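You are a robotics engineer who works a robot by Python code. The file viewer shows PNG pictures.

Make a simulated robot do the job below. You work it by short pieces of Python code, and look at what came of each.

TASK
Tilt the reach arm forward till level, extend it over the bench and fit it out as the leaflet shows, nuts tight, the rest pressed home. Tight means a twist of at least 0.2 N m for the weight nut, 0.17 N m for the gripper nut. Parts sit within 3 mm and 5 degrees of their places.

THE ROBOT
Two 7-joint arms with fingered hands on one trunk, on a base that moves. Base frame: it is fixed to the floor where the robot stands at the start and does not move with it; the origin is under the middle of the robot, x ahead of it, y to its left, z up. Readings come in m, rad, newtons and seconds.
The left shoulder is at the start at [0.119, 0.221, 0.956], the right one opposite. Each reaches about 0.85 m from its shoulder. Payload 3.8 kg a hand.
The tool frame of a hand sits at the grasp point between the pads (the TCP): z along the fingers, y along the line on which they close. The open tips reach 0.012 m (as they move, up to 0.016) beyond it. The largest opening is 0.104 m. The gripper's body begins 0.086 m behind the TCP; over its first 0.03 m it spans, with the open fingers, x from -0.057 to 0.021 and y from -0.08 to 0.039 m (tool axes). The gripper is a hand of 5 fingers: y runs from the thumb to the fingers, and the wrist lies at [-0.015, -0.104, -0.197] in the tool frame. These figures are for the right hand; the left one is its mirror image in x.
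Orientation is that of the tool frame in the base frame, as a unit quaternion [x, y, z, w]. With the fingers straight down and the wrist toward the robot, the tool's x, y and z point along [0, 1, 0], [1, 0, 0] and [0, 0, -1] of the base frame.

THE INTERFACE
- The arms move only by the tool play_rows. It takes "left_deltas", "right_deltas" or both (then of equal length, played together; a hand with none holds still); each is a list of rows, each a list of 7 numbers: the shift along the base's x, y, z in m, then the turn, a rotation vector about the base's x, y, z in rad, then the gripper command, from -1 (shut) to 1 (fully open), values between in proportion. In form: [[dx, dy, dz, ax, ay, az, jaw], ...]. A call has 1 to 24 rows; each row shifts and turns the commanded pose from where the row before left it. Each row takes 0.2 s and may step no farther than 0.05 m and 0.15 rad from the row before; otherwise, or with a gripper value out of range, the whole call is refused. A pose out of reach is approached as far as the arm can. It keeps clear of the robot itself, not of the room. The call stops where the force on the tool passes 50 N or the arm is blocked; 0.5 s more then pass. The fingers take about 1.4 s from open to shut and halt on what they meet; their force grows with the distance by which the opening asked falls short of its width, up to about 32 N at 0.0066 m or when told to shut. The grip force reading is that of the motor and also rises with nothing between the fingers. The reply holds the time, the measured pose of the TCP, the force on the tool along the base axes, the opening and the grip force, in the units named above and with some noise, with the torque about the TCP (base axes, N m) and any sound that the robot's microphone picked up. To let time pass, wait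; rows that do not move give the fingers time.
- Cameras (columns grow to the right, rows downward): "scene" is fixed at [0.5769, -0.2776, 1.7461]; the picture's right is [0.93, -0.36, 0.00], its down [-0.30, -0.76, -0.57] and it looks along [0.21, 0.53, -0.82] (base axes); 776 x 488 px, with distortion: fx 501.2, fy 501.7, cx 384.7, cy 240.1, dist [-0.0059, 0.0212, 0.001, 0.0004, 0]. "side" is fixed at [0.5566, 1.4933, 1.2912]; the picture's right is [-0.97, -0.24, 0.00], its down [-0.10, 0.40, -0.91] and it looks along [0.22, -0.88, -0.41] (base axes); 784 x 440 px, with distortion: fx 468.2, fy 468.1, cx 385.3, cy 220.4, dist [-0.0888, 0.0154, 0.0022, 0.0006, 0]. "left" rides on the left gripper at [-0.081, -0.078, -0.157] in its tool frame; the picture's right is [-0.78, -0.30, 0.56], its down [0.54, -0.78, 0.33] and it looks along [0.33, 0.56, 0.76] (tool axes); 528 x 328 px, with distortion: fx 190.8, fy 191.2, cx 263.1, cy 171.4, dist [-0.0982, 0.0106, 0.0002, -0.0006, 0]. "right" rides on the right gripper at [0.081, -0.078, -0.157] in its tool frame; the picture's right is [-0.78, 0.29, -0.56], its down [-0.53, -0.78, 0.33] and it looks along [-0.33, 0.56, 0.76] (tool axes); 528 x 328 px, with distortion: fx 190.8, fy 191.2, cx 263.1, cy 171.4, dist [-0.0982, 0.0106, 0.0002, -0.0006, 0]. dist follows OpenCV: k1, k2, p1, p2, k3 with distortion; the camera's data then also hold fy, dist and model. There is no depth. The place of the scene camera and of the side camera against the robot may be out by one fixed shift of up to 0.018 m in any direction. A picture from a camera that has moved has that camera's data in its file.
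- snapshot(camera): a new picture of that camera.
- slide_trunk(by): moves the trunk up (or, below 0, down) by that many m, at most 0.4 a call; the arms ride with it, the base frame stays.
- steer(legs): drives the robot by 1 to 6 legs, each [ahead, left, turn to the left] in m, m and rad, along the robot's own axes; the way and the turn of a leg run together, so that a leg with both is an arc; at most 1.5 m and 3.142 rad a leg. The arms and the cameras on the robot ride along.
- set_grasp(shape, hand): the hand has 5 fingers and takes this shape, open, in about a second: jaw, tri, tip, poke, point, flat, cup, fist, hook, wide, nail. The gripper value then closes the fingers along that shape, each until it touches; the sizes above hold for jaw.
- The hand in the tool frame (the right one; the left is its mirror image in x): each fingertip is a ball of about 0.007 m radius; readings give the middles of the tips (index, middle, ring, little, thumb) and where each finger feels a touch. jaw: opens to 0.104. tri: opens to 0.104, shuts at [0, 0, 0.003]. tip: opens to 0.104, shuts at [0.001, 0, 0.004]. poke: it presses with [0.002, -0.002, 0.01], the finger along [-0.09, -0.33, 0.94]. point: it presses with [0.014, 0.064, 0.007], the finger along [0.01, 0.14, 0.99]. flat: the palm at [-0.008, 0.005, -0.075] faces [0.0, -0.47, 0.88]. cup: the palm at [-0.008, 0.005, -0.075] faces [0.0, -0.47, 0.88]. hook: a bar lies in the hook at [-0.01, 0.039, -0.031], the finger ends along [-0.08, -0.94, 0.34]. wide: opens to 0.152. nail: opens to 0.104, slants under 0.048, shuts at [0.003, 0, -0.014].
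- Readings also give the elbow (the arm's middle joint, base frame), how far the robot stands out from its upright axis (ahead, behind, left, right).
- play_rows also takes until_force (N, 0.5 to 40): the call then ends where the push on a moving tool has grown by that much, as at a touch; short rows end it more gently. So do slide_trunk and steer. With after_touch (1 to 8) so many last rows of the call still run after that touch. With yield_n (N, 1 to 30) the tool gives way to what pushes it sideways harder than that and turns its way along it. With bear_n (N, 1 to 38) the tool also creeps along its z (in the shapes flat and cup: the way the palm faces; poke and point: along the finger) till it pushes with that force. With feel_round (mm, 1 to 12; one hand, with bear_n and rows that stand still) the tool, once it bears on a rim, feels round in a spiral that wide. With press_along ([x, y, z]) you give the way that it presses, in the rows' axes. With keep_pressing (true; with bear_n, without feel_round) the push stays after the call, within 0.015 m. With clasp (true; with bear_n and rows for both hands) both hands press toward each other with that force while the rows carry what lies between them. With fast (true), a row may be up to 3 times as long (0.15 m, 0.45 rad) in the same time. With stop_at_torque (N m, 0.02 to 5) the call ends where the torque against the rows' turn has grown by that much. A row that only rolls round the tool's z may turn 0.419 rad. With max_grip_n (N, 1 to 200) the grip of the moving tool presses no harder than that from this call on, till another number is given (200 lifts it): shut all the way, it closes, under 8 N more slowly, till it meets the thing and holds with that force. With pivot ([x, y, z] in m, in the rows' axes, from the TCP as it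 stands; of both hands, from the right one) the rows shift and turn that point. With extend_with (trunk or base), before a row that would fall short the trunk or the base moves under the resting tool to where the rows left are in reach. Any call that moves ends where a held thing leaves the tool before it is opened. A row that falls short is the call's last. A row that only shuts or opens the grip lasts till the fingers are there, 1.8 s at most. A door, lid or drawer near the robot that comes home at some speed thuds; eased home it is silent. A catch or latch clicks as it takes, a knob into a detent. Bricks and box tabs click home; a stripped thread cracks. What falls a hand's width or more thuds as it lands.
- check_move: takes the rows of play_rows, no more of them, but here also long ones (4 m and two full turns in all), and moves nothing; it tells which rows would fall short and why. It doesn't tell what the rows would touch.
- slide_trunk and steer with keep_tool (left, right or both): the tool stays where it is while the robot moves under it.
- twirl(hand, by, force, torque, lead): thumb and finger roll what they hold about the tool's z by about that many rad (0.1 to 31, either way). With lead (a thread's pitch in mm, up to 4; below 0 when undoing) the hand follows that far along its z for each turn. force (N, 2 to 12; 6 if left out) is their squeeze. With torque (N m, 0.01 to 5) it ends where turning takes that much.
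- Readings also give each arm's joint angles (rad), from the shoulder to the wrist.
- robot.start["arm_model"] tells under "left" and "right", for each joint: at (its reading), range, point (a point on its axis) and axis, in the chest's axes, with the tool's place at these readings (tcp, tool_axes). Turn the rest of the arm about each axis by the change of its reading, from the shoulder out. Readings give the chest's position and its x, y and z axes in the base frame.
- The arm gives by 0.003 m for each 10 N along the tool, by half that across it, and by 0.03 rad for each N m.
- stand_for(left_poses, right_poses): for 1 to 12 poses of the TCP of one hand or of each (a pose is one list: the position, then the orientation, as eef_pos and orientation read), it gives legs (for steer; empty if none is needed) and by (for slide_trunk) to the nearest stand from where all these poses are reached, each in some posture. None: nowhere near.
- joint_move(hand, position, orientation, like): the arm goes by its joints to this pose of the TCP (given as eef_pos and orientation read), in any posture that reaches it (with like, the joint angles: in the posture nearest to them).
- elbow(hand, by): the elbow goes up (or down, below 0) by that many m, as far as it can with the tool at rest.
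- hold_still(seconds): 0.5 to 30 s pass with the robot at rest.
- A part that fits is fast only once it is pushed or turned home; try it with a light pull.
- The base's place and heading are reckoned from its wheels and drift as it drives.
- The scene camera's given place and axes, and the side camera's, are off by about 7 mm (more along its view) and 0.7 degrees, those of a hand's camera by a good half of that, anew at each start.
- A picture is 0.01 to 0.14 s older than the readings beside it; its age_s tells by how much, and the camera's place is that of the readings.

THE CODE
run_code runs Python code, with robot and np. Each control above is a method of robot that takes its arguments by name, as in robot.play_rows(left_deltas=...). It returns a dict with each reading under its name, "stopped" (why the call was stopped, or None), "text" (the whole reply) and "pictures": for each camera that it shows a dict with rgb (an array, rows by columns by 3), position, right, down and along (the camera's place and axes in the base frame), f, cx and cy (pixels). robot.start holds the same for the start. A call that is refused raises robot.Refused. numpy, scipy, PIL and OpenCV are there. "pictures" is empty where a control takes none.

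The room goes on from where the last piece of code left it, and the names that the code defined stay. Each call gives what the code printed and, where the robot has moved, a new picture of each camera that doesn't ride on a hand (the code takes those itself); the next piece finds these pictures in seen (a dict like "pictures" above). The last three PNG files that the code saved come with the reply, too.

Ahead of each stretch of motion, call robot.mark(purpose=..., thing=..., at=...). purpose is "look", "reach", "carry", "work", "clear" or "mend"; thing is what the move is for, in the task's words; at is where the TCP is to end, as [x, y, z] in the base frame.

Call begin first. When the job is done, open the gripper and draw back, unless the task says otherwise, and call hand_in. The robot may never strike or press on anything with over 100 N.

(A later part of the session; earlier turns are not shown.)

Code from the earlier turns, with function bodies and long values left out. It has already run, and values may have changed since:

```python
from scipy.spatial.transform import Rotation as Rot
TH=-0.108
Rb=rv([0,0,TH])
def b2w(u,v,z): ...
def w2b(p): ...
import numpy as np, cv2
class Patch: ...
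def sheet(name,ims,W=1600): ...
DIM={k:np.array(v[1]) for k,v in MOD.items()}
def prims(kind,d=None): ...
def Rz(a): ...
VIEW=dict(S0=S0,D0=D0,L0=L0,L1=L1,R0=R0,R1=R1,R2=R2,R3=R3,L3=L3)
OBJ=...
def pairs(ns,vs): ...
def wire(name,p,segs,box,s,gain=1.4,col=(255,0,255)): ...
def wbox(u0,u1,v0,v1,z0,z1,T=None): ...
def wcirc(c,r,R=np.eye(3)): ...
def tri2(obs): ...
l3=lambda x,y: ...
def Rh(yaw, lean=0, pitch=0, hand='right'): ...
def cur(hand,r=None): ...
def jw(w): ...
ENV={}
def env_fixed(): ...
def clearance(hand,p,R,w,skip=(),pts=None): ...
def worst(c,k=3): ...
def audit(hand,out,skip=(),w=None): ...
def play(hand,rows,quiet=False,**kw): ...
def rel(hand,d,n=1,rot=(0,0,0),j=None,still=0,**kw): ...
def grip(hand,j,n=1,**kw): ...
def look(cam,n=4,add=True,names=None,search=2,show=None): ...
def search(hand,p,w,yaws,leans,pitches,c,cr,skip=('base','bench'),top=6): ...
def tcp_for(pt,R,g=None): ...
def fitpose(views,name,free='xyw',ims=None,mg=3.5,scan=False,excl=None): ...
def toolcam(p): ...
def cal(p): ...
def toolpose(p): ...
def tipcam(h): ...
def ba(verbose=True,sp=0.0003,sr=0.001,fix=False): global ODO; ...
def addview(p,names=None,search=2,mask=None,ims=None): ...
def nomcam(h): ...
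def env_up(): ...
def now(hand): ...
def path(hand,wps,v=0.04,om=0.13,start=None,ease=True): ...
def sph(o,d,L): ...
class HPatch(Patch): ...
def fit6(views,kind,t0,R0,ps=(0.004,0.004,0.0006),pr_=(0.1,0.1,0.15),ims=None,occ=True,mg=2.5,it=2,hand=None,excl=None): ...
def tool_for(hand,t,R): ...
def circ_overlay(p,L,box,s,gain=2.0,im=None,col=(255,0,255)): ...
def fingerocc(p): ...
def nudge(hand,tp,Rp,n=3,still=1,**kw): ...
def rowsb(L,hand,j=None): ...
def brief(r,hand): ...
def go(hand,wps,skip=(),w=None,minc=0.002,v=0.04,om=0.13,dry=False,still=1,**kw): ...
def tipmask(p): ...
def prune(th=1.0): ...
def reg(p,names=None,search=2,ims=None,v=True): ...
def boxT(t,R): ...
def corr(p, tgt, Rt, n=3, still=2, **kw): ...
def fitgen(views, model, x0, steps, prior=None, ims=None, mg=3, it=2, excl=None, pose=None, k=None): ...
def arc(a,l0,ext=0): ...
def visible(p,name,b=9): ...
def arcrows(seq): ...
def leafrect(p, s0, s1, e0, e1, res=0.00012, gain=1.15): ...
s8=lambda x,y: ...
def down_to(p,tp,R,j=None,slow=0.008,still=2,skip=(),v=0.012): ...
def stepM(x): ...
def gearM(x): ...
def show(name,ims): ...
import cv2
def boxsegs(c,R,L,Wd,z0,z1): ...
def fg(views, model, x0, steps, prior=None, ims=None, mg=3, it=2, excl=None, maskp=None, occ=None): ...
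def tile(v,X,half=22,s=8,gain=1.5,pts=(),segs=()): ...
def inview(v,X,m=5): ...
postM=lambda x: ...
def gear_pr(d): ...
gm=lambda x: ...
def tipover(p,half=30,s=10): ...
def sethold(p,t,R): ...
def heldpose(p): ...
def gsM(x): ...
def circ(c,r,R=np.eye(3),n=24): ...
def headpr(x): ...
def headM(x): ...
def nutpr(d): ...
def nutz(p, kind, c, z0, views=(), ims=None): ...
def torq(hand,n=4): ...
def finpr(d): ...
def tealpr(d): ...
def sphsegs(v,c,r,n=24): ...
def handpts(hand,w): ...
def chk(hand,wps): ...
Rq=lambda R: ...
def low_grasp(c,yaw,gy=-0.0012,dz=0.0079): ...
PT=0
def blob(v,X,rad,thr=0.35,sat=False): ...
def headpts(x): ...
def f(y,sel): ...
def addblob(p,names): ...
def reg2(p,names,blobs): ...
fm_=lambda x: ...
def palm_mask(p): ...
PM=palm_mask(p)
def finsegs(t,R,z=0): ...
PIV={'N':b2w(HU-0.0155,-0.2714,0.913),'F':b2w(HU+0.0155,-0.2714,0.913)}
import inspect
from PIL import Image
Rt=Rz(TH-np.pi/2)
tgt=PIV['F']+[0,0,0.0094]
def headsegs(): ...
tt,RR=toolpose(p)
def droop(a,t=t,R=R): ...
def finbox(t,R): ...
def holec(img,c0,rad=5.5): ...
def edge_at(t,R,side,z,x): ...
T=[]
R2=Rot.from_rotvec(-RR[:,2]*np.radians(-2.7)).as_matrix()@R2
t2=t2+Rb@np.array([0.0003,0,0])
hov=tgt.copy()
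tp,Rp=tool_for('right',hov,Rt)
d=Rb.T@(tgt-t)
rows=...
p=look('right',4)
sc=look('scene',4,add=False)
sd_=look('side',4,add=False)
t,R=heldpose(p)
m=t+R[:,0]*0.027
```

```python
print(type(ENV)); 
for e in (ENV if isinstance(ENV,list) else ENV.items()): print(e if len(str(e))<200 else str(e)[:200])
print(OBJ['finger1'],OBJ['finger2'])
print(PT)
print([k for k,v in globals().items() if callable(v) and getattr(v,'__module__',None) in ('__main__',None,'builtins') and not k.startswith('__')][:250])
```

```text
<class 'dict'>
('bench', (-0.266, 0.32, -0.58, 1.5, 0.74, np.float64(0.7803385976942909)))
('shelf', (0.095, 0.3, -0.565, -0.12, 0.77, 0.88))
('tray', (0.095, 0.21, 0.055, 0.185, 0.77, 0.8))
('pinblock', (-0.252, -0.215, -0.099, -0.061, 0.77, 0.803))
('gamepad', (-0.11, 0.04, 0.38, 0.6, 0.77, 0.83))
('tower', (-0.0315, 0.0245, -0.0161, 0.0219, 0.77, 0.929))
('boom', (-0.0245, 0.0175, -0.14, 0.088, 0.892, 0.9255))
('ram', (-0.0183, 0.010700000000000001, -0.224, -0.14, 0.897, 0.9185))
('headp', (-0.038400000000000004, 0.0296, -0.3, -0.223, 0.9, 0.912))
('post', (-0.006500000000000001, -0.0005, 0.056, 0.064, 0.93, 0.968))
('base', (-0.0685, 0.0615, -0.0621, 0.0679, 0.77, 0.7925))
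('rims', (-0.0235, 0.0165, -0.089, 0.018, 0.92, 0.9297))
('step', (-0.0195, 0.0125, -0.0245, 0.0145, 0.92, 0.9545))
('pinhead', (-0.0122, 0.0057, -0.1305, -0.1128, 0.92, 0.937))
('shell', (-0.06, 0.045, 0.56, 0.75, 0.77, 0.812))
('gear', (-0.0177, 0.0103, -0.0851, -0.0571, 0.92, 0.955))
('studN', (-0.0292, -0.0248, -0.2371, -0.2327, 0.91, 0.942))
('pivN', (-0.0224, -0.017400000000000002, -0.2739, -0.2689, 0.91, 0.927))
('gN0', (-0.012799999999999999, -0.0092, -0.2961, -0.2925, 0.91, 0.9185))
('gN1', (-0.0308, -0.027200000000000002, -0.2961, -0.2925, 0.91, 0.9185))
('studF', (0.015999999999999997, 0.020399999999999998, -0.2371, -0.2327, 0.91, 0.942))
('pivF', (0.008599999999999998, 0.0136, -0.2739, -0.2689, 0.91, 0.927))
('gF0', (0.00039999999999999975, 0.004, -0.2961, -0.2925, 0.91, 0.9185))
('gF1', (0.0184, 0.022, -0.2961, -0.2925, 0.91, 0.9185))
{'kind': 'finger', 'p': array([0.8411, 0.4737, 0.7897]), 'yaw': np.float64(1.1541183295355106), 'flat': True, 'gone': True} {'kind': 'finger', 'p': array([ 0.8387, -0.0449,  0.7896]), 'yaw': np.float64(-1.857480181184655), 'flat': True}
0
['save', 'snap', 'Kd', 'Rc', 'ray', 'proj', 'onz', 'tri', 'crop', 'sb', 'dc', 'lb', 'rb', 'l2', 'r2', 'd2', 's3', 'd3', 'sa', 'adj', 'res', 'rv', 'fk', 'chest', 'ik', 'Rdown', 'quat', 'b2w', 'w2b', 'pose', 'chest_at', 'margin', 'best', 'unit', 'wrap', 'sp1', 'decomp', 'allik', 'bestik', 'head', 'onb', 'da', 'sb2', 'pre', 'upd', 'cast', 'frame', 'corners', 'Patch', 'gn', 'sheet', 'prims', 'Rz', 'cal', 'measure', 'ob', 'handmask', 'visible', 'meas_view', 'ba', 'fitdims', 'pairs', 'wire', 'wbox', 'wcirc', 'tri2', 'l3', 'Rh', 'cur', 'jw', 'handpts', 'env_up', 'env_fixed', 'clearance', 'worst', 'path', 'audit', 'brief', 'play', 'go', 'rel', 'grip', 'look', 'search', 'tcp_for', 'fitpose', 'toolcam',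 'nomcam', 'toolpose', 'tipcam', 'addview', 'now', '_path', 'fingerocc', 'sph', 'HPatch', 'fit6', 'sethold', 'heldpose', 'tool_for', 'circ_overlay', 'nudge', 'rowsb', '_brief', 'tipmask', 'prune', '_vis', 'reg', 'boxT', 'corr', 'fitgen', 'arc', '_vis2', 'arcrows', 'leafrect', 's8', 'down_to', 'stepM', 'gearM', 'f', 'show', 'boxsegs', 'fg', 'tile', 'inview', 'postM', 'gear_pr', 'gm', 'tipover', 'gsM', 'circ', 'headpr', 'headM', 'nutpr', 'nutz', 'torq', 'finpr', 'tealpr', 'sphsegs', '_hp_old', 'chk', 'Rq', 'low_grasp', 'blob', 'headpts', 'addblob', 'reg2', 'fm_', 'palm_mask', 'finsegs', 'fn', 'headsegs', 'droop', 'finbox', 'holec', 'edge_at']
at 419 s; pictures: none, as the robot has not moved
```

```python
OBJ['f1on']={'kind':'finger','p':PIV['F']+[0,0,0.0096],'yaw':TH-np.pi/2,'flat':True,'nomeas':True}
ENV['f1arm']=(0.0047,0.0175,-0.335,-0.28,0.91,0.9228)
ENV['f1g']=(0.0111-0.0135,0.0111+0.0135,-0.2714-0.008,-0.2714+0.008,0.91,0.9228)
ENV['f1g2']=(0.0111-0.008,0.0111+0.008,-0.2714-0.0135,-0.2714+0.0135,0.91,0.9228)
for s in (0.032,0.034,0.036):
    c=PIV['N']+Rz(TH-np.pi/2)@np.array([s,0,0]); c[2]=0.913+0.0125
    for w in (0.0128,0.017,0.02):
        print(s,w,worst(clearance('right',c,Rh(0),w,skip=('headp',)),4))
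f2=OBJ['finger2']; R2_=Rz(f2['yaw']); s=0.034
c=f2['p']+R2_@np.array([s,0,0]); yaw2=np.degrees(f2['yaw']-TH)+90; print(w2b(c),yaw2)
tp2,Rg2=low_grasp(c,yaw2,dz=0.0083); print(w2b(tp2)); 
print(worst(clearance('right',tp2,Rg2,0.028,skip=('bench',)),5))
t0,R0_=cur('right')
W=[(t0+[0,0,0.03],R0_,jw(0.033)),(b2w(-0.04,-0.37,0.95),Rh(-20),jw(0.030)),(tp2+[0,0,0.05],Rg2,jw(0.028)),(tp2+[0,0,0.028],Rg2,jw(0.028),0.02)]
rows=go('right',W,dry=True,skip=('f1arm','f1g','f1g2')); print(len(rows))
```

```text
0.032 0.0128 [('f1arm', 0.8), ('gN0', 1.0), ('gN1', 1.2), ('gF0', 3.1)]
0.032 0.017 [('f1arm', -0.8), ('gN0', 1.9), ('gF0', 1.9), ('gN1', 2.0)]
0.032 0.02 [('f1arm', -1.8), ('gF0', 1.2), ('gN0', 2.8), ('gN1', 2.8)]
0.034 0.0128 [('f1arm', 0.8), ('gN0', 2.8), ('gN1', 2.9), ('gF0', 4.6)]
0.034 0.017 [('f1arm', -0.8), ('gF0', 3.5), ('gN0', 3.5), ('gN1', 3.6)]
0.034 0.02 [('f1arm', -1.8), ('gF0', 3.0), ('gN0', 4.3), ('gN1', 4.3)]
0.036 0.0128 [('f1arm', 0.8), ('gN0', 4.6), ('gN1', 4.7), ('gF0', 6.2)]
0.036 0.017 [('f1arm', -0.8), ('gF0', 5.3), ('gN0', 5.3), ('gN1', 5.3)]
0.036 0.02 [('f1arm', -1.8), ('gF0', 4.8), ('gN0', 5.9), ('gN1', 5.9)]
[-0.086  -0.4957  0.7896] -10.237830723663308
[-0.0849 -0.4961  0.7921]
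[('white', 19.9), ('brass2', 40.1), ('servo', 66.0), ('redcap', 92.3), ('shelf', 132.2)]
rows 12 clear [('pivF', -1.6), ('headp', 7.5), ('gF1', 10.4), ('pivN', 11.1)] ik [0.54, 0.59, 0.53, 0.69, 0.73]
check: every row is in reach
right fingertips at the last pose, as now bent (base frame): [[0.845, -0.081, 0.817], [0.823, -0.084, 0.879], [0.818, -0.1, 0.886], [0.812, -0.111, 0.891], [0.812, -0.071, 0.818]]
13
at 419 s; pictures: scene, side
```

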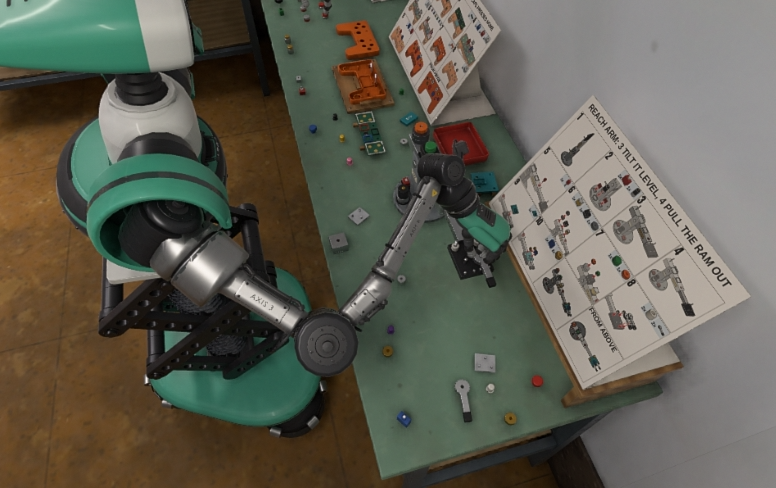

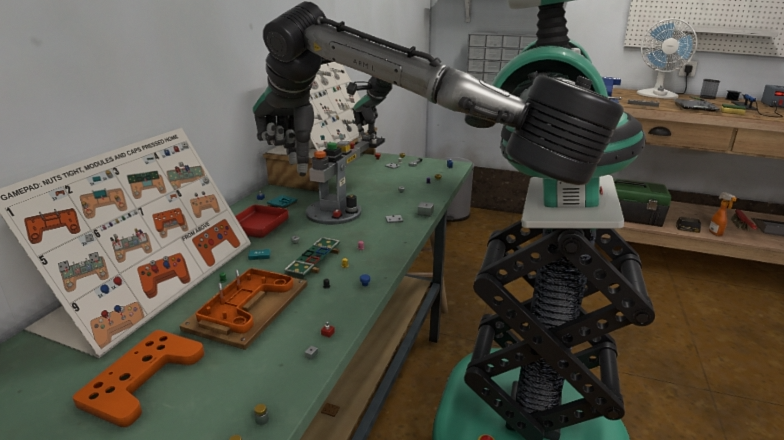

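```python
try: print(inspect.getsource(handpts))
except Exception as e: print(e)
hp=handpts('right',0.0128)
hp=np.array(hp) if not isinstance(hp,tuple) else hp
print(type(hp), getattr(hp,'shape',None))
try:
    m=hp[:,2]>-0.03; print(np.round(hp[m]*1e3,1))
except Exception as e: print(e,hp)
```

```text
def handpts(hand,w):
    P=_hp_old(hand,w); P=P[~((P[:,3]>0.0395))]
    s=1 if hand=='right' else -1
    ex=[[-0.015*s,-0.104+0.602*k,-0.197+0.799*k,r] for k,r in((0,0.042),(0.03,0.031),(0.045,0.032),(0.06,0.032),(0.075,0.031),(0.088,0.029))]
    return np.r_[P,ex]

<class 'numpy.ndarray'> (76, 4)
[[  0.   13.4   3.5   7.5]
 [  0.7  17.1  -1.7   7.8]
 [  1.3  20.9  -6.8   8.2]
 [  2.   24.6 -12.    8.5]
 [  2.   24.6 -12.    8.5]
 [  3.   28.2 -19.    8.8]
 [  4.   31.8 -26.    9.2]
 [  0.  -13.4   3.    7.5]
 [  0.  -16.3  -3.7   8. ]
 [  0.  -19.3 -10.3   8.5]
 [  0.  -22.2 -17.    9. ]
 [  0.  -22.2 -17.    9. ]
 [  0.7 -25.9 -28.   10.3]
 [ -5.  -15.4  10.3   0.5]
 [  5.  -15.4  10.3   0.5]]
at 419 s; pictures: none, as the robot has not moved
```

```python
robot.mark(purpose='clear',thing='first gear finger',at=[float(x) for x in t0+[0,0,0.03]])
r=play('right',rowsb([[0,0,0.0002]],'right',jw(0.033))+rowsb([[0,0,0]]*2,'right',jw(0.033)))
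assert not any(isinstance(x,(list,tuple,np.ndarray)) and len(x)==3 for x in (r.get('right_touch') or [])), r.get('right_touch')
robot.mark(purpose='reach',thing='second gear finger',at=[float(x) for x in tp2])
t0,R0_=cur('right')
W=[(t0+[0,0,0.012],R0_,jw(0.033),0.008),(t0+[0,0,0.035],R0_,jw(0.033),0.02),(b2w(-0.04,-0.38,0.945),Rh(-20),jw(0.030)),(tp2+[0,0,0.055],Rg2,jw(0.028)),(tp2+[0,0,0.028],Rg2,jw(0.028),0.02)]
r=go('right',W,skip=('f1arm','f1g','f1g2','pivF','headp'),still=2)
p=look('right',4); sc=look('scene',4,add=False)
Image.fromarray(np.clip(p['rgb']*1.3,0,255).astype('uint8')).resize((1584,984),Image.BICUBIC).save('a.png')
f1=OBJ['f1on']; sheet('b.png',[tile(sc,f1['p'],40,10,1.5,segs=finbox(f1['p'],Rz(f1['yaw']))),tile(sc,f1['p'],40,10,1.5)])
```

```text
right t 420.5  | b [ 0.0104 -0.2706  0.9265] yaw -32.3 z [-0.077 -0.102 -0.992] F [ 1.1 -0.1 -0.5] Fm [ 0.  -0.3  0.2] T [-0.01 -0.02 -0.02] w 0.0319 g 0.0 tips [[0.0, 23.1, 3.7], [0.1, -24.2, 3.9]] elb [-0.32 -0.4   1.  ] q [ 1.04  0.74 -0.71  1.79  0.45 -1.85  1.03]
rows 13 clear [('pivN', 5.2), ('gF1', 6.0), ('studN', 11.3), ('spN', 15.6)] ik [0.54, 0.54, 0.54, 0.65, 0.73, 0.73]
right t 423.7  | b [-0.0866 -0.4953  0.8208] yaw -10.4 z [-0.001 -0.001 -1.   ] F [ 0.1  0.1 -0.1] Fm [-0.  -0.  -0.1] T [-0.01  0.02 -0.03] w 0.0297 g 0.1 tips [[0.1, 21.7, 4.1], [-0.3, -23.7, 3.4]] elb [-0.48 -0.51  1.17] q [ 0.25  1.76 -0.57  1.8   1.23 -0.49  0.65]
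at 424 s; pictures: scene, side, a.png, b.png
```

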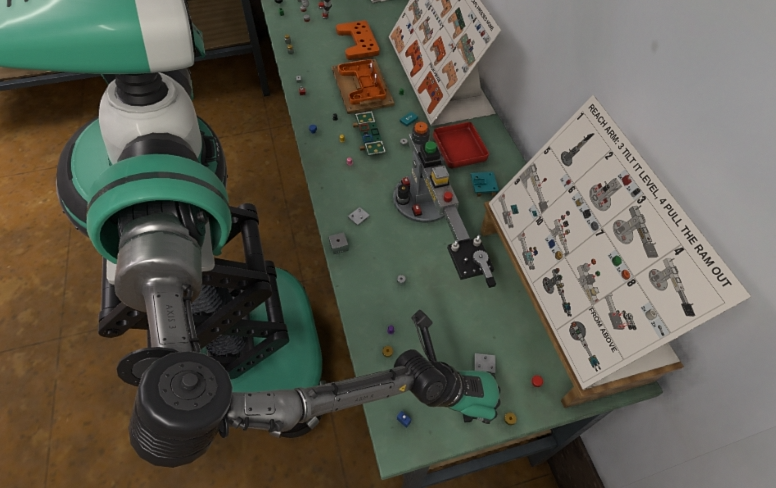

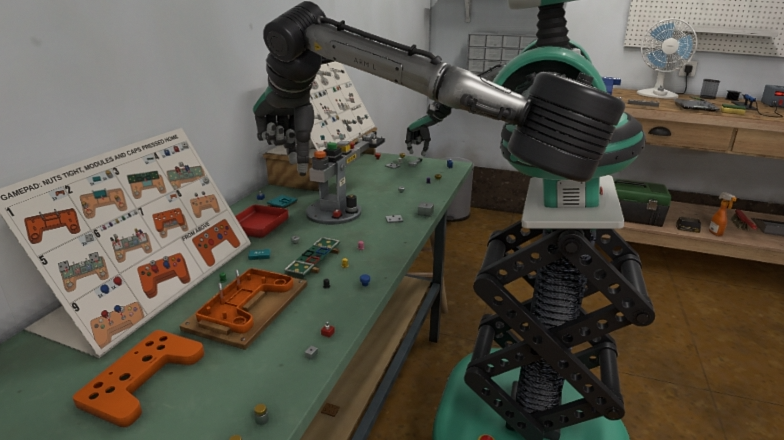

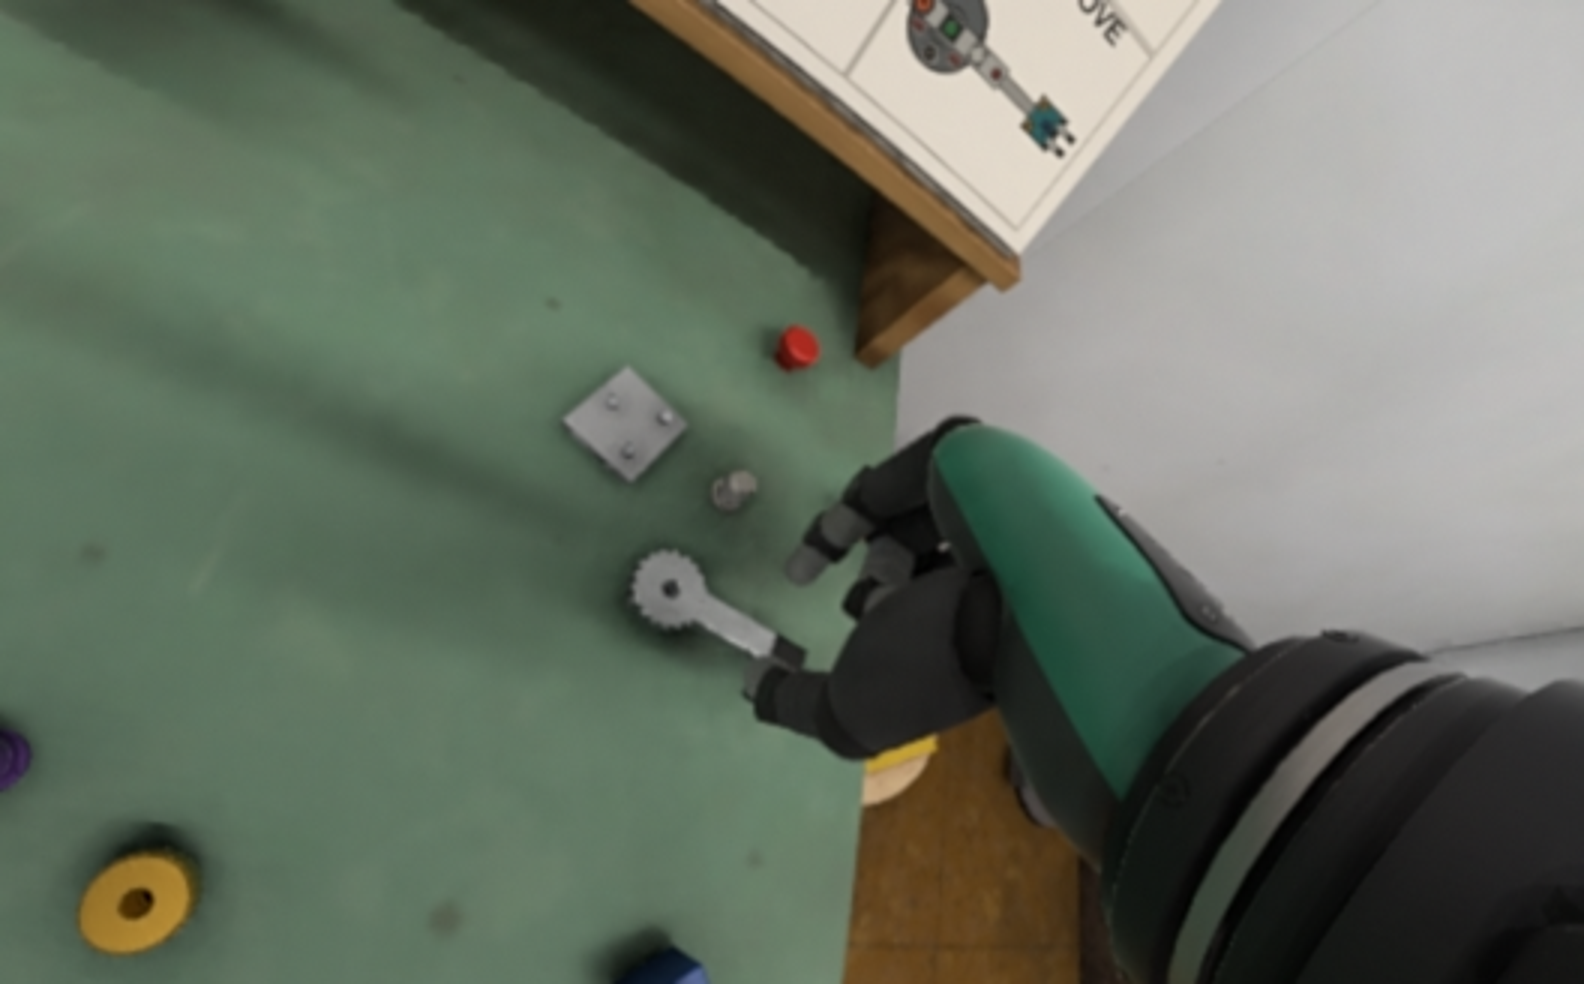

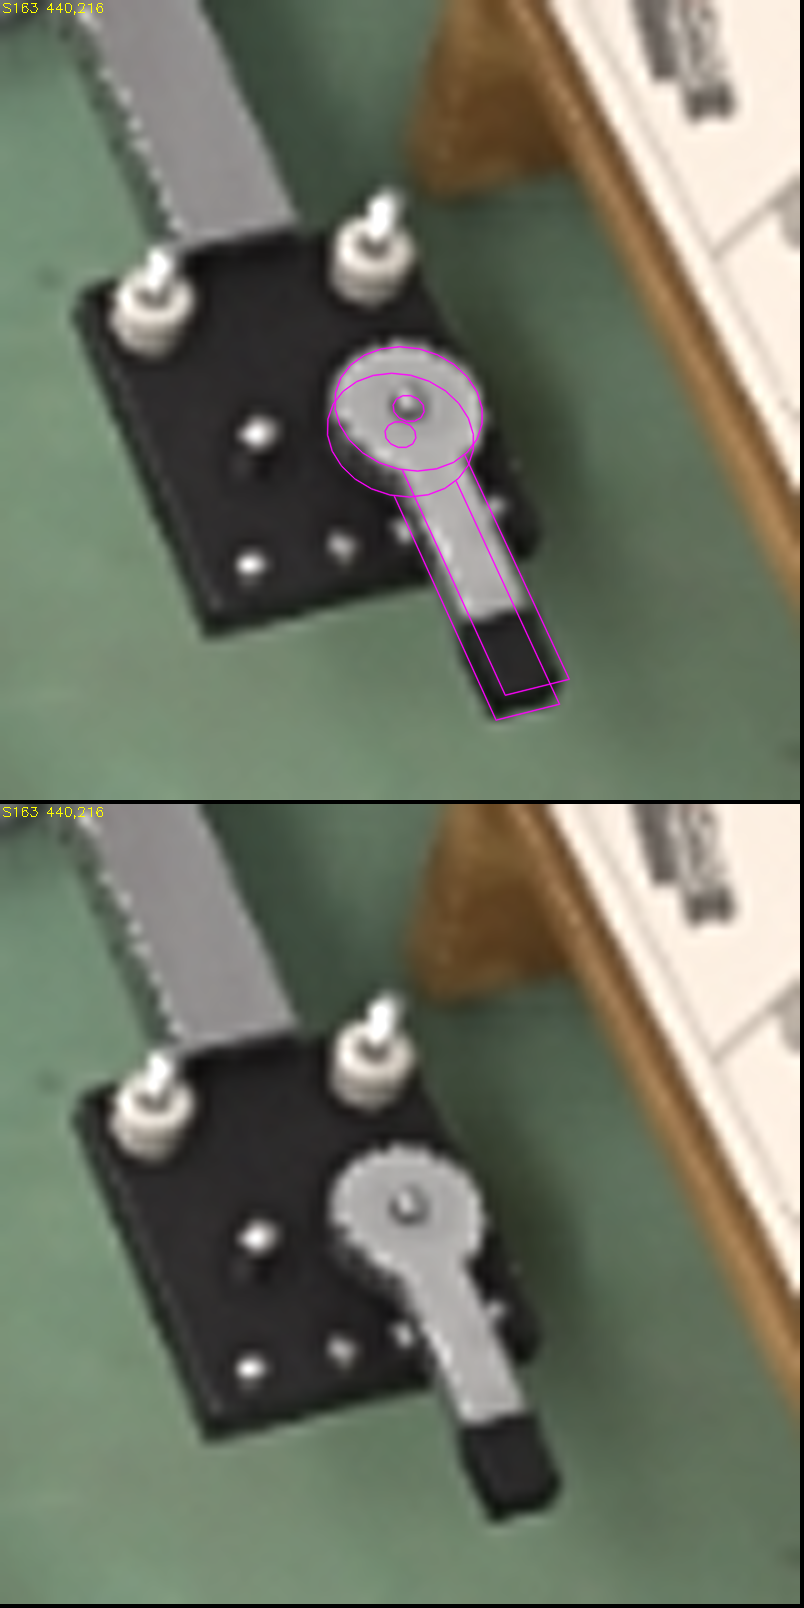

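```python
reg(p,['brass1','white','redcap'])
ims=[]
f2=OBJ['finger2']; x0=np.r_[w2b(f2['p']),f2['yaw']-TH]
x=fg([p],fm_,x0,[0.0003,0.0003,0.0003,0.01],prior=[0.003,0.003,0.0002,0.1],ims=ims,occ=True,excl={p['name']:PM})
print(np.round(x,4),np.degrees(x[3]))
t=b2w(*x[:3]); R=Rz(TH+x[3])
sheet('a.png',[tile(p,t+R[:,0]*0.025,40,9,1.4,segs=finbox(t,R))]+ims)
LF3=p; Image.fromarray(leafrect(p,0.44,0.56,0.0,0.08,res=0.0001)).save('b.png')
```

```text
R162 dp [-0.3 -0.1  0.1 -0.1  0.1 -0.2] [('brass1', 0.02), ('redcap', 0.04), ('white', 0.94), ('finger2', 0.33)] dropped []
x [-0.0797 -0.4618  0.7896 -1.7582] sd [0.1  0.1  0.21 2.99] rms 5.4
[-0.0797 -0.4618  0.7896 -1.7582] -100.73765165561719
at 424 s; pictures: a.png, b.png
```

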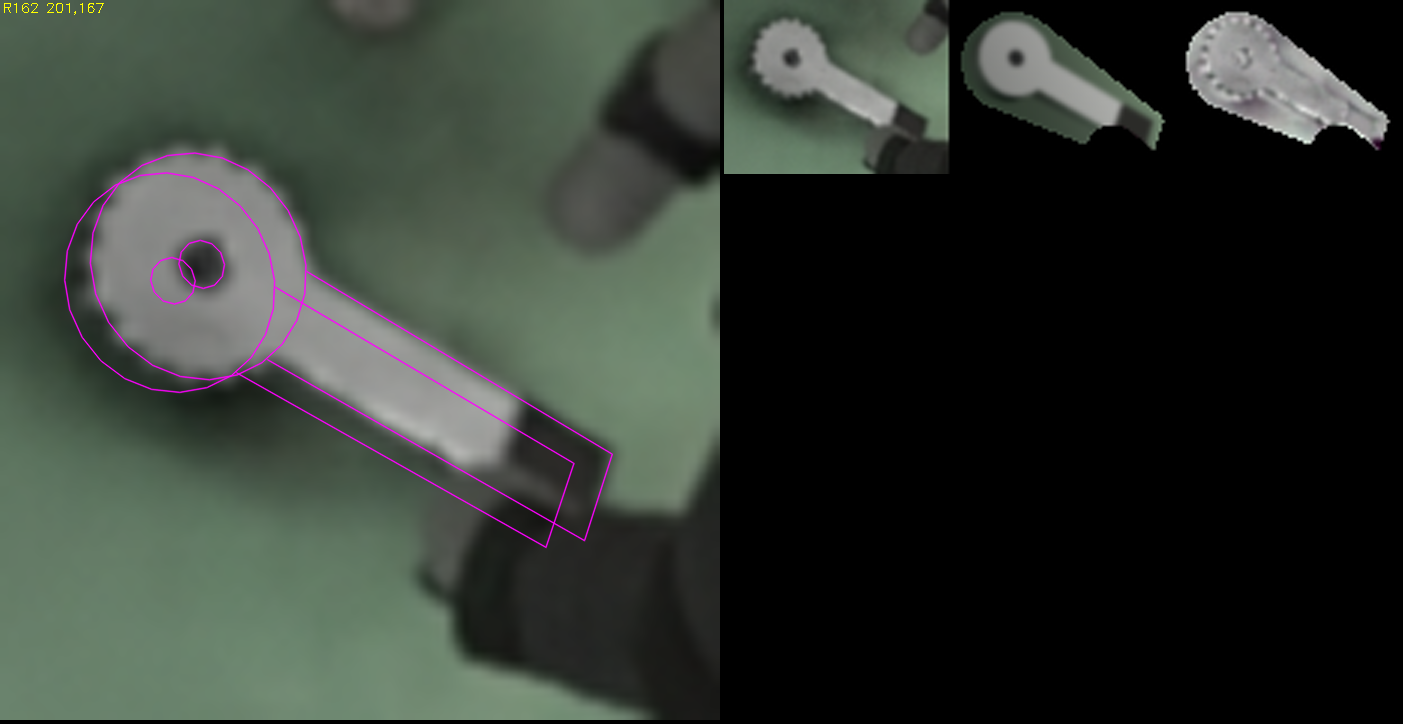

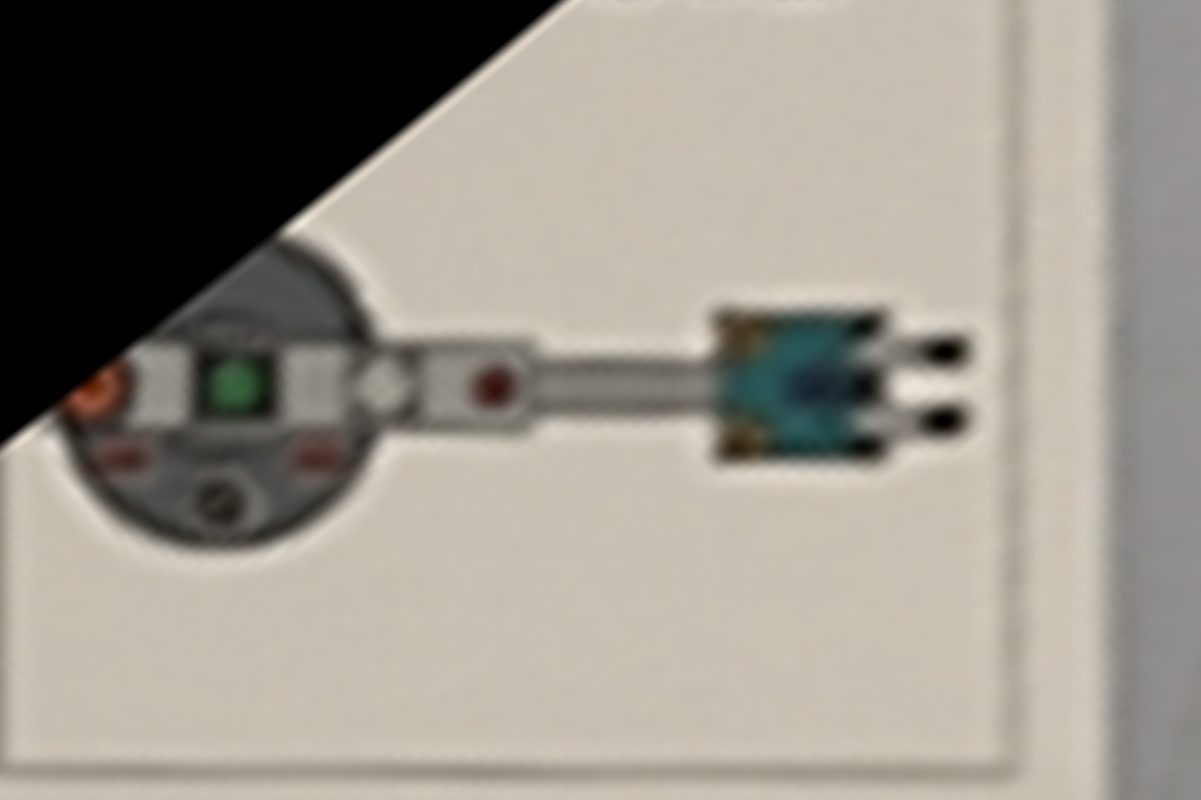

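```python
f2['p']=t; f2['yaw']=TH+x[3]
c=t+R@np.array([0.0338,0,0]); yaw2=np.degrees(x[3])+90
tp2,Rg2=low_grasp(c,yaw2,dz=0.0083); print(w2b(tp2))
robot.mark(purpose='reach',thing='second gear finger',at=[float(a) for a in tp2])
r=down_to(p,tp2,Rg2,j=jw(0.024),still=1,skip=('bench',))
p1=look('right',3)
r=play('right',rowsb([[0,0,0]]*4,'right',-1),max_grip_n=20)
p=look('right',4); reg(p,['brass1','white','redcap'])
ims=[]
x=fg([p],fm_,x,[0.0003,0.0003,0.0003,0.01],prior=[0.003,0.003,0.0002,0.1],ims=ims,occ=True,excl={p['name']:PM})
print(np.round(x,4),np.degrees(x[3]))
t=b2w(*x[:3]); R=Rz(TH+x[3]); sethold(p,t,R); RG2=p
sheet('a.png',[tile(p,t+R[:,0]*0.025,40,9,1.4,segs=finbox(t,R)),tile(p,t+R[:,0]*0.025,40,9,1.4)]+ims)
```

```text
[-0.0848 -0.4955  0.7921]
rows 5 clear [('white', 20.8), ('brass2', 41.5), ('servo', 67.1), ('redcap', 92.8)] ik [0.73, 0.76, 0.76]
right t 425.1  | b [-0.084  -0.4944  0.7937] yaw -10.5 z [ 0.001 -0.001 -1.   ] F [ 0.1 -0.8  2.3]  T [0.02 0.02 0.01] w 0.022 g 0.0 tips [[0.6, 18.9, 4.1], [-1.4, -20.1, 3.0]] elb [-0.48 -0.51  1.14] q [ 0.24  1.66 -0.56  1.75  1.13 -0.5   0.67]
   > right_touch: [[0.0031, 0.0213, 0.0134], -, -, -, [0.0031, -0.024, 0.012]]
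right t 426.4  | b [-0.0837 -0.4943  0.7938] yaw -10.5 z [ 0.001 -0.001 -1.   ] F [ 0.8 -0.4  2.5] Fm [ 0.5 -0.4  2.5] T [-0.01 -0.04 -0.03] w 0.0044 g 20.0 tips [[0.6, 9.4, 3.9], [-0.2, -10.1, 3.1]] elb [-0.48 -0.51  1.14] q [ 0.24  1.66 -0.56  1.75  1.13 -0.5   0.67]
   > right_touch: [[0.0011, 0.0073, 0.0051], -, -, -, [0.0005, -0.0055, 0.0025]]
R165 dp [-0.4 -0.1  0.1 -0.1 -0.  -0.2] [('redcap', 0.16), ('white', 0.14)] dropped [('R165', 'finger2')]
x [-0.0779 -0.4619  0.7894 -1.7005] sd [0.08 0.09 0.17 3.92] rms 4.2
[-0.0779 -0.4619  0.7894 -1.7005] -97.43273376789448
in tool [ 0.0334 -0.0008  0.0031]
at 426 s; pictures: scene, side, a.png
```

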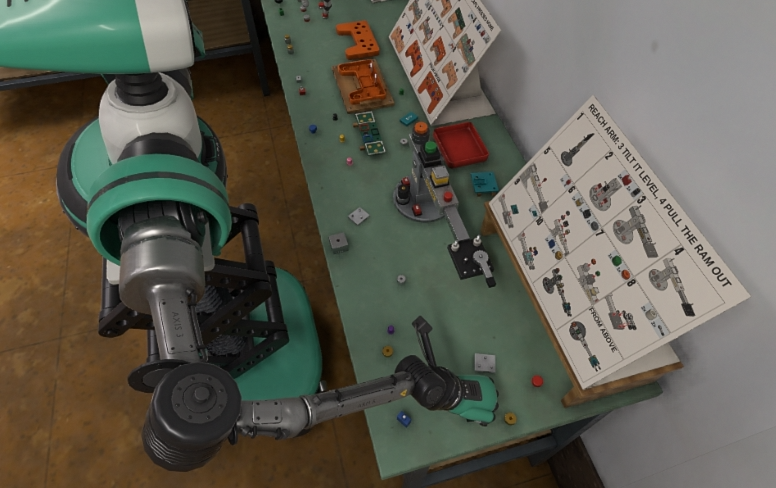

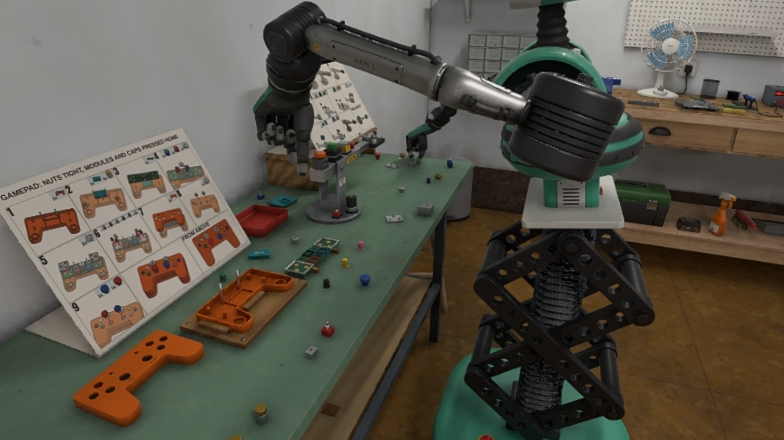

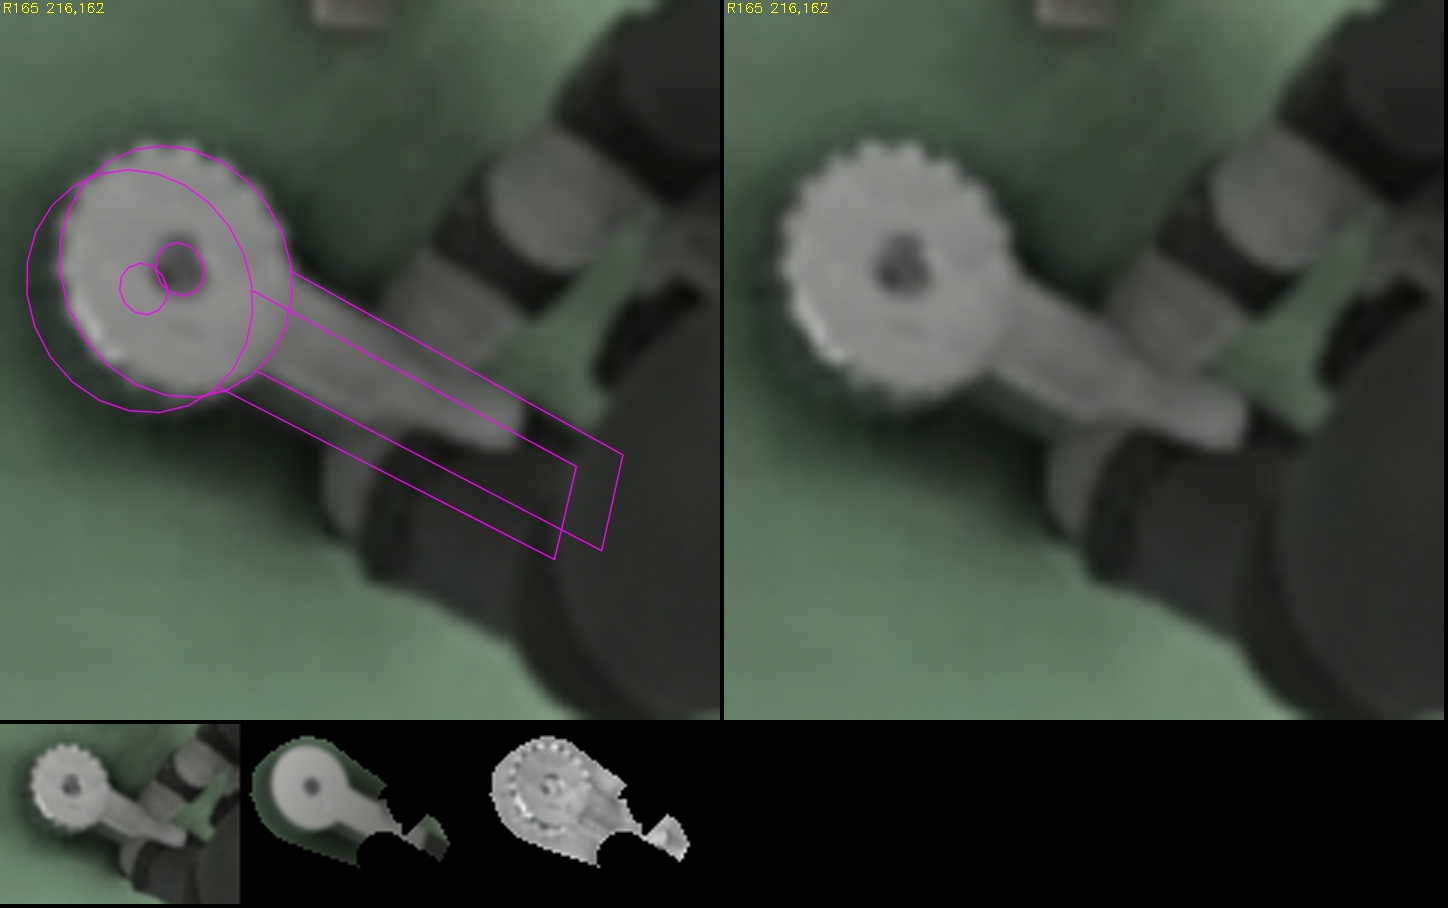

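```python
OBJ['finger2']['gone']=True
tgt=PIV['N']+[0,0,0.0096]
robot.mark(purpose='carry',thing='second gear finger',at=[float(a) for a in tool_for('right',tgt,Rt)[0]])
r=play('right',rowsb([[0,0,0.003],[0,0,0.006],[0,0,0.010],[0,0,0.012]],'right',-1))
p=look('right',4); sc=look('scene',4,add=False); sd_=look('side',4,add=False)
t,R=heldpose(p); m=t+R[:,0]*0.027
def sbs(p,sc,sd_,t,R,hs=[]):
    m=t+R[:,0]*0.027
    sheet('a.png',[tile(p,m,40,6.5,1.5,segs=finbox(t,R)+hs),tile(sc,m,26,10,1.5,segs=finbox(t,R)+hs),tile(sd_,m,13,20,1.4,segs=finbox(t,R)),tile(p,m,40,6.5,1.5),tile(sc,m,26,10,1.5),tile(sd_,m,13,20,1.4)])
sbs(p,sc,sd_,t,R)
```

```text
right t 427.7  | b [-0.0855 -0.4942  0.8212] yaw -10.4 z [ 0.001 -0.001 -1.   ] F [ 0.3 -0.1 -0.1]  T [-0.    0.01  0.  ] w 0.0037 g 19.7 tips [[2.4, 9.3, 4.7], [-0.2, -10.1, 3.1]] elb [-0.48 -0.5   1.17] q [ 0.26  1.75 -0.56  1.79  1.23 -0.5   0.65]
   > right_touch: [[0.0017, 0.0059, 0.0036], -, -, -, [-0.0006, -0.0064, 0.0025]]
at 428 s; pictures: scene, side, a.png
```

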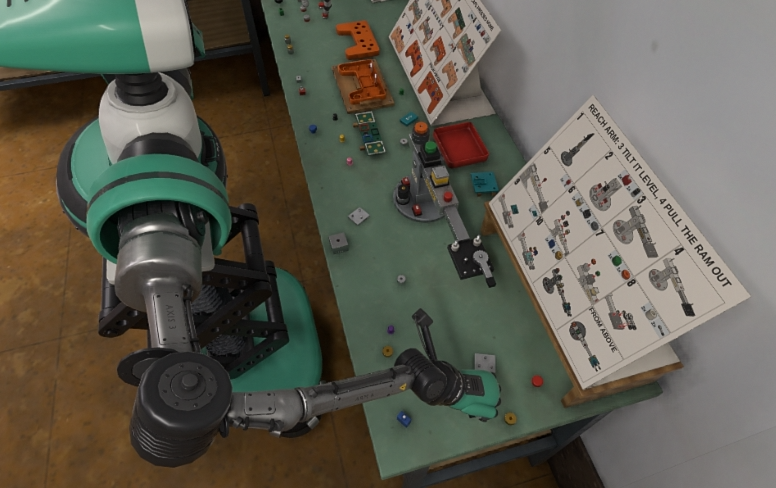

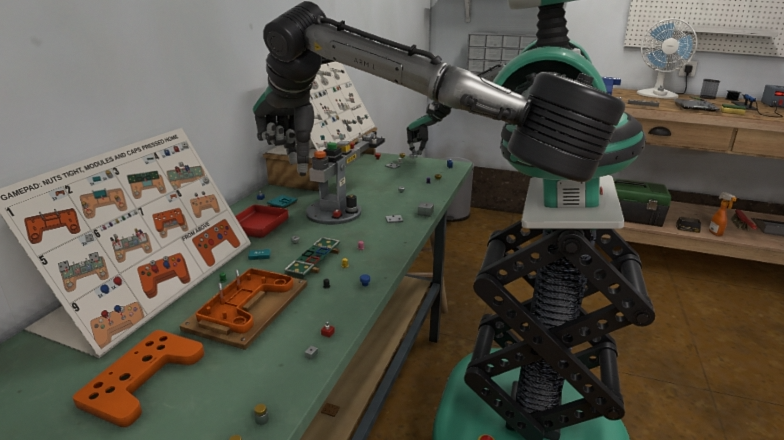

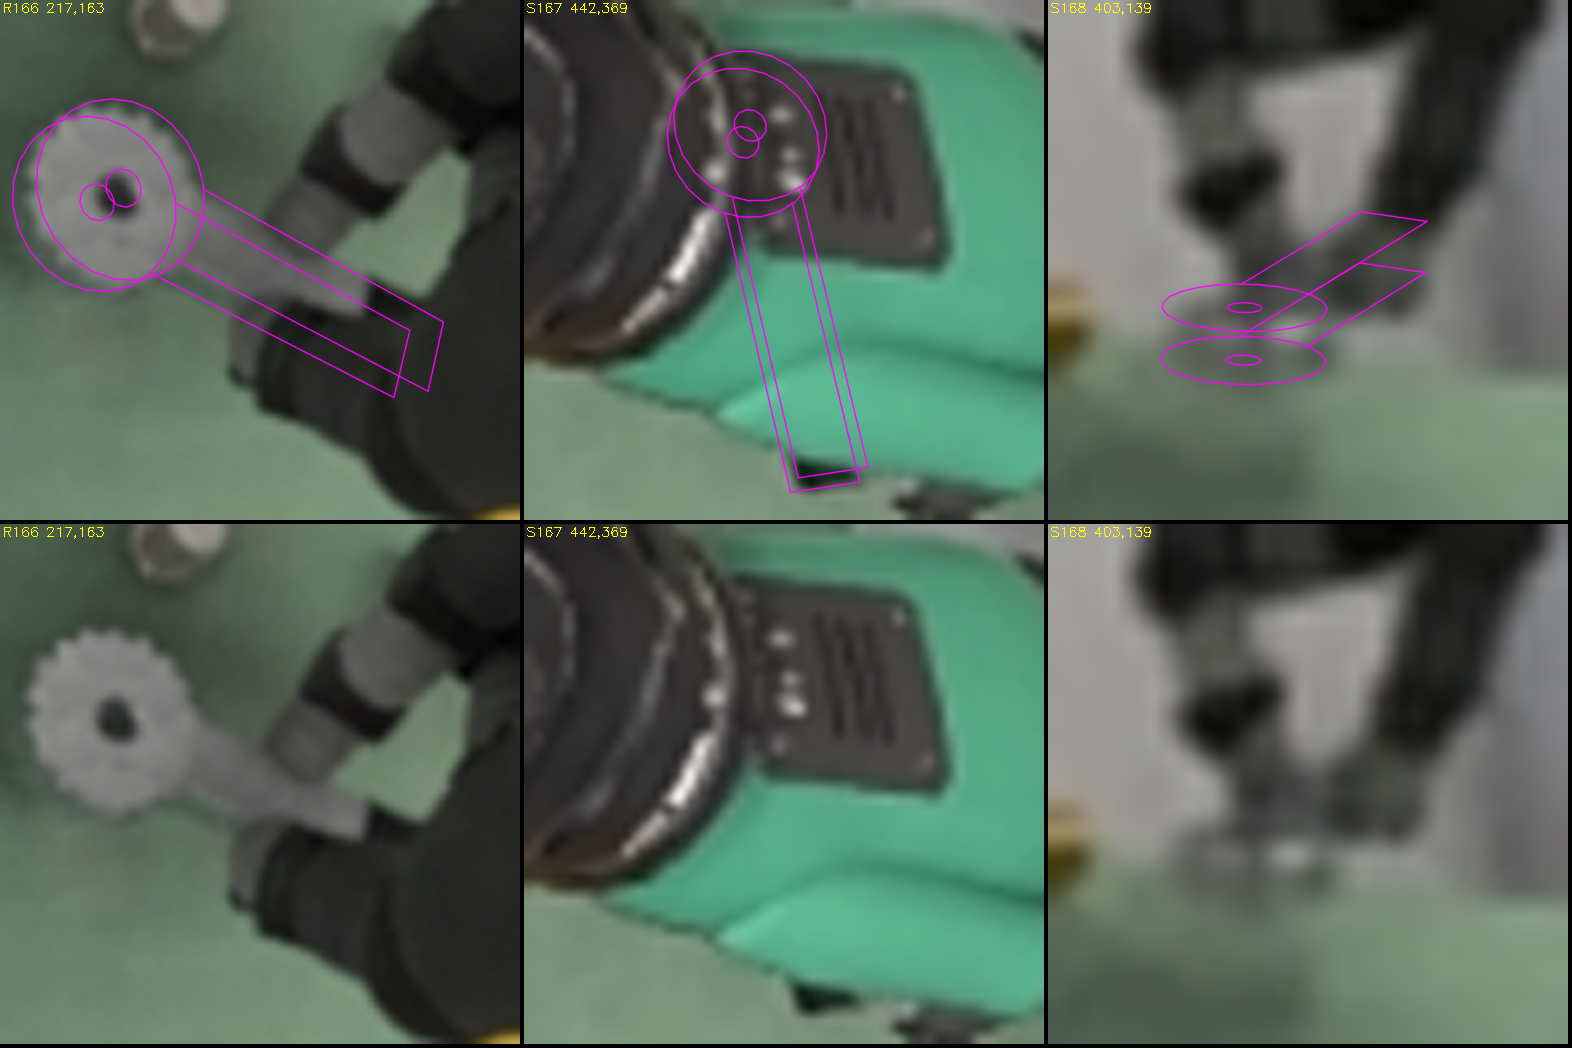

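```python
hov=tgt.copy(); hov[2]=0.927+0.0096+0.012
tp,Rp=tool_for('right',hov,Rt); print(w2b(tp))
W=[(b2w(-0.068,-0.455,0.905),Rh(-8),-1),(b2w(-0.035,-0.375,0.968),Rh(-4),-1),(tp+[0,0,0.012],Rp,-1),(tp,Rp,-1,0.012)]
r=go('right',W,still=2,v=0.045)
p=look('right',4); sc=look('scene',4,add=False); sd_=look('side',4,add=False)
reg(p,['pin2','spF','spN','greynut'])
t,R=heldpose(p); print('held',np.round(w2b(t),4),np.degrees(np.arctan2(R[1,0],R[0,0])-TH),np.round(Rb.T@R[:,2],3)); print('tool',np.round(w2b(toolpose(p)[0]),4))
sbs(p,sc,sd_,t,R,headsegs())
Image.fromarray(np.clip(p['rgb']*1.3,0,255).astype('uint8')).resize((1584,984),Image.BICUBIC).save('b.png')
```

```text
[-0.0209 -0.3048  0.9518]
rows 9 clear [('gN1', 22.7), ('gN0', 23.7), ('f1arm', 24.1), ('gF0', 26.8)] ik [0.7, 0.6, 0.55, 0.55]
right t 430.2  | b [-0.021  -0.3023  0.9535] yaw -2.9 z [-0.001  0.001 -1.   ] F [ 1.  -0.7  0.3] Fm [ 0.2  0.1 -0.3] T [0.02 0.   0.04] w 0.0036 g 20.2 tips [[2.4, 9.3, 4.7], [2.3, -10.2, 3.1]] elb [-0.4  -0.46  1.26] q [-0.37  2.1   0.38  1.97  1.38 -0.74  0.95]
   > right_touch: [[0.0021, 0.0072, 0.0041], -, -, -, [0.0019, -0.0046, 0.0029]]
R169 dp [-0.6  0.8  0.6  1.   0.3 -0.2] [('greynut', 0.33), ('sw2', 0.16), ('pin2', 0.1), ('teal', 0.34), ('spF', 0.32), ('spN', 0.03)] dropped []
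held [-0.0188 -0.271   0.9499] -89.86183451121778 [ 0.003 -0.003  1.   ]
tool [-0.0197 -0.3044  0.9531]
at 430 s; pictures: scene, side, a.png, b.png
```

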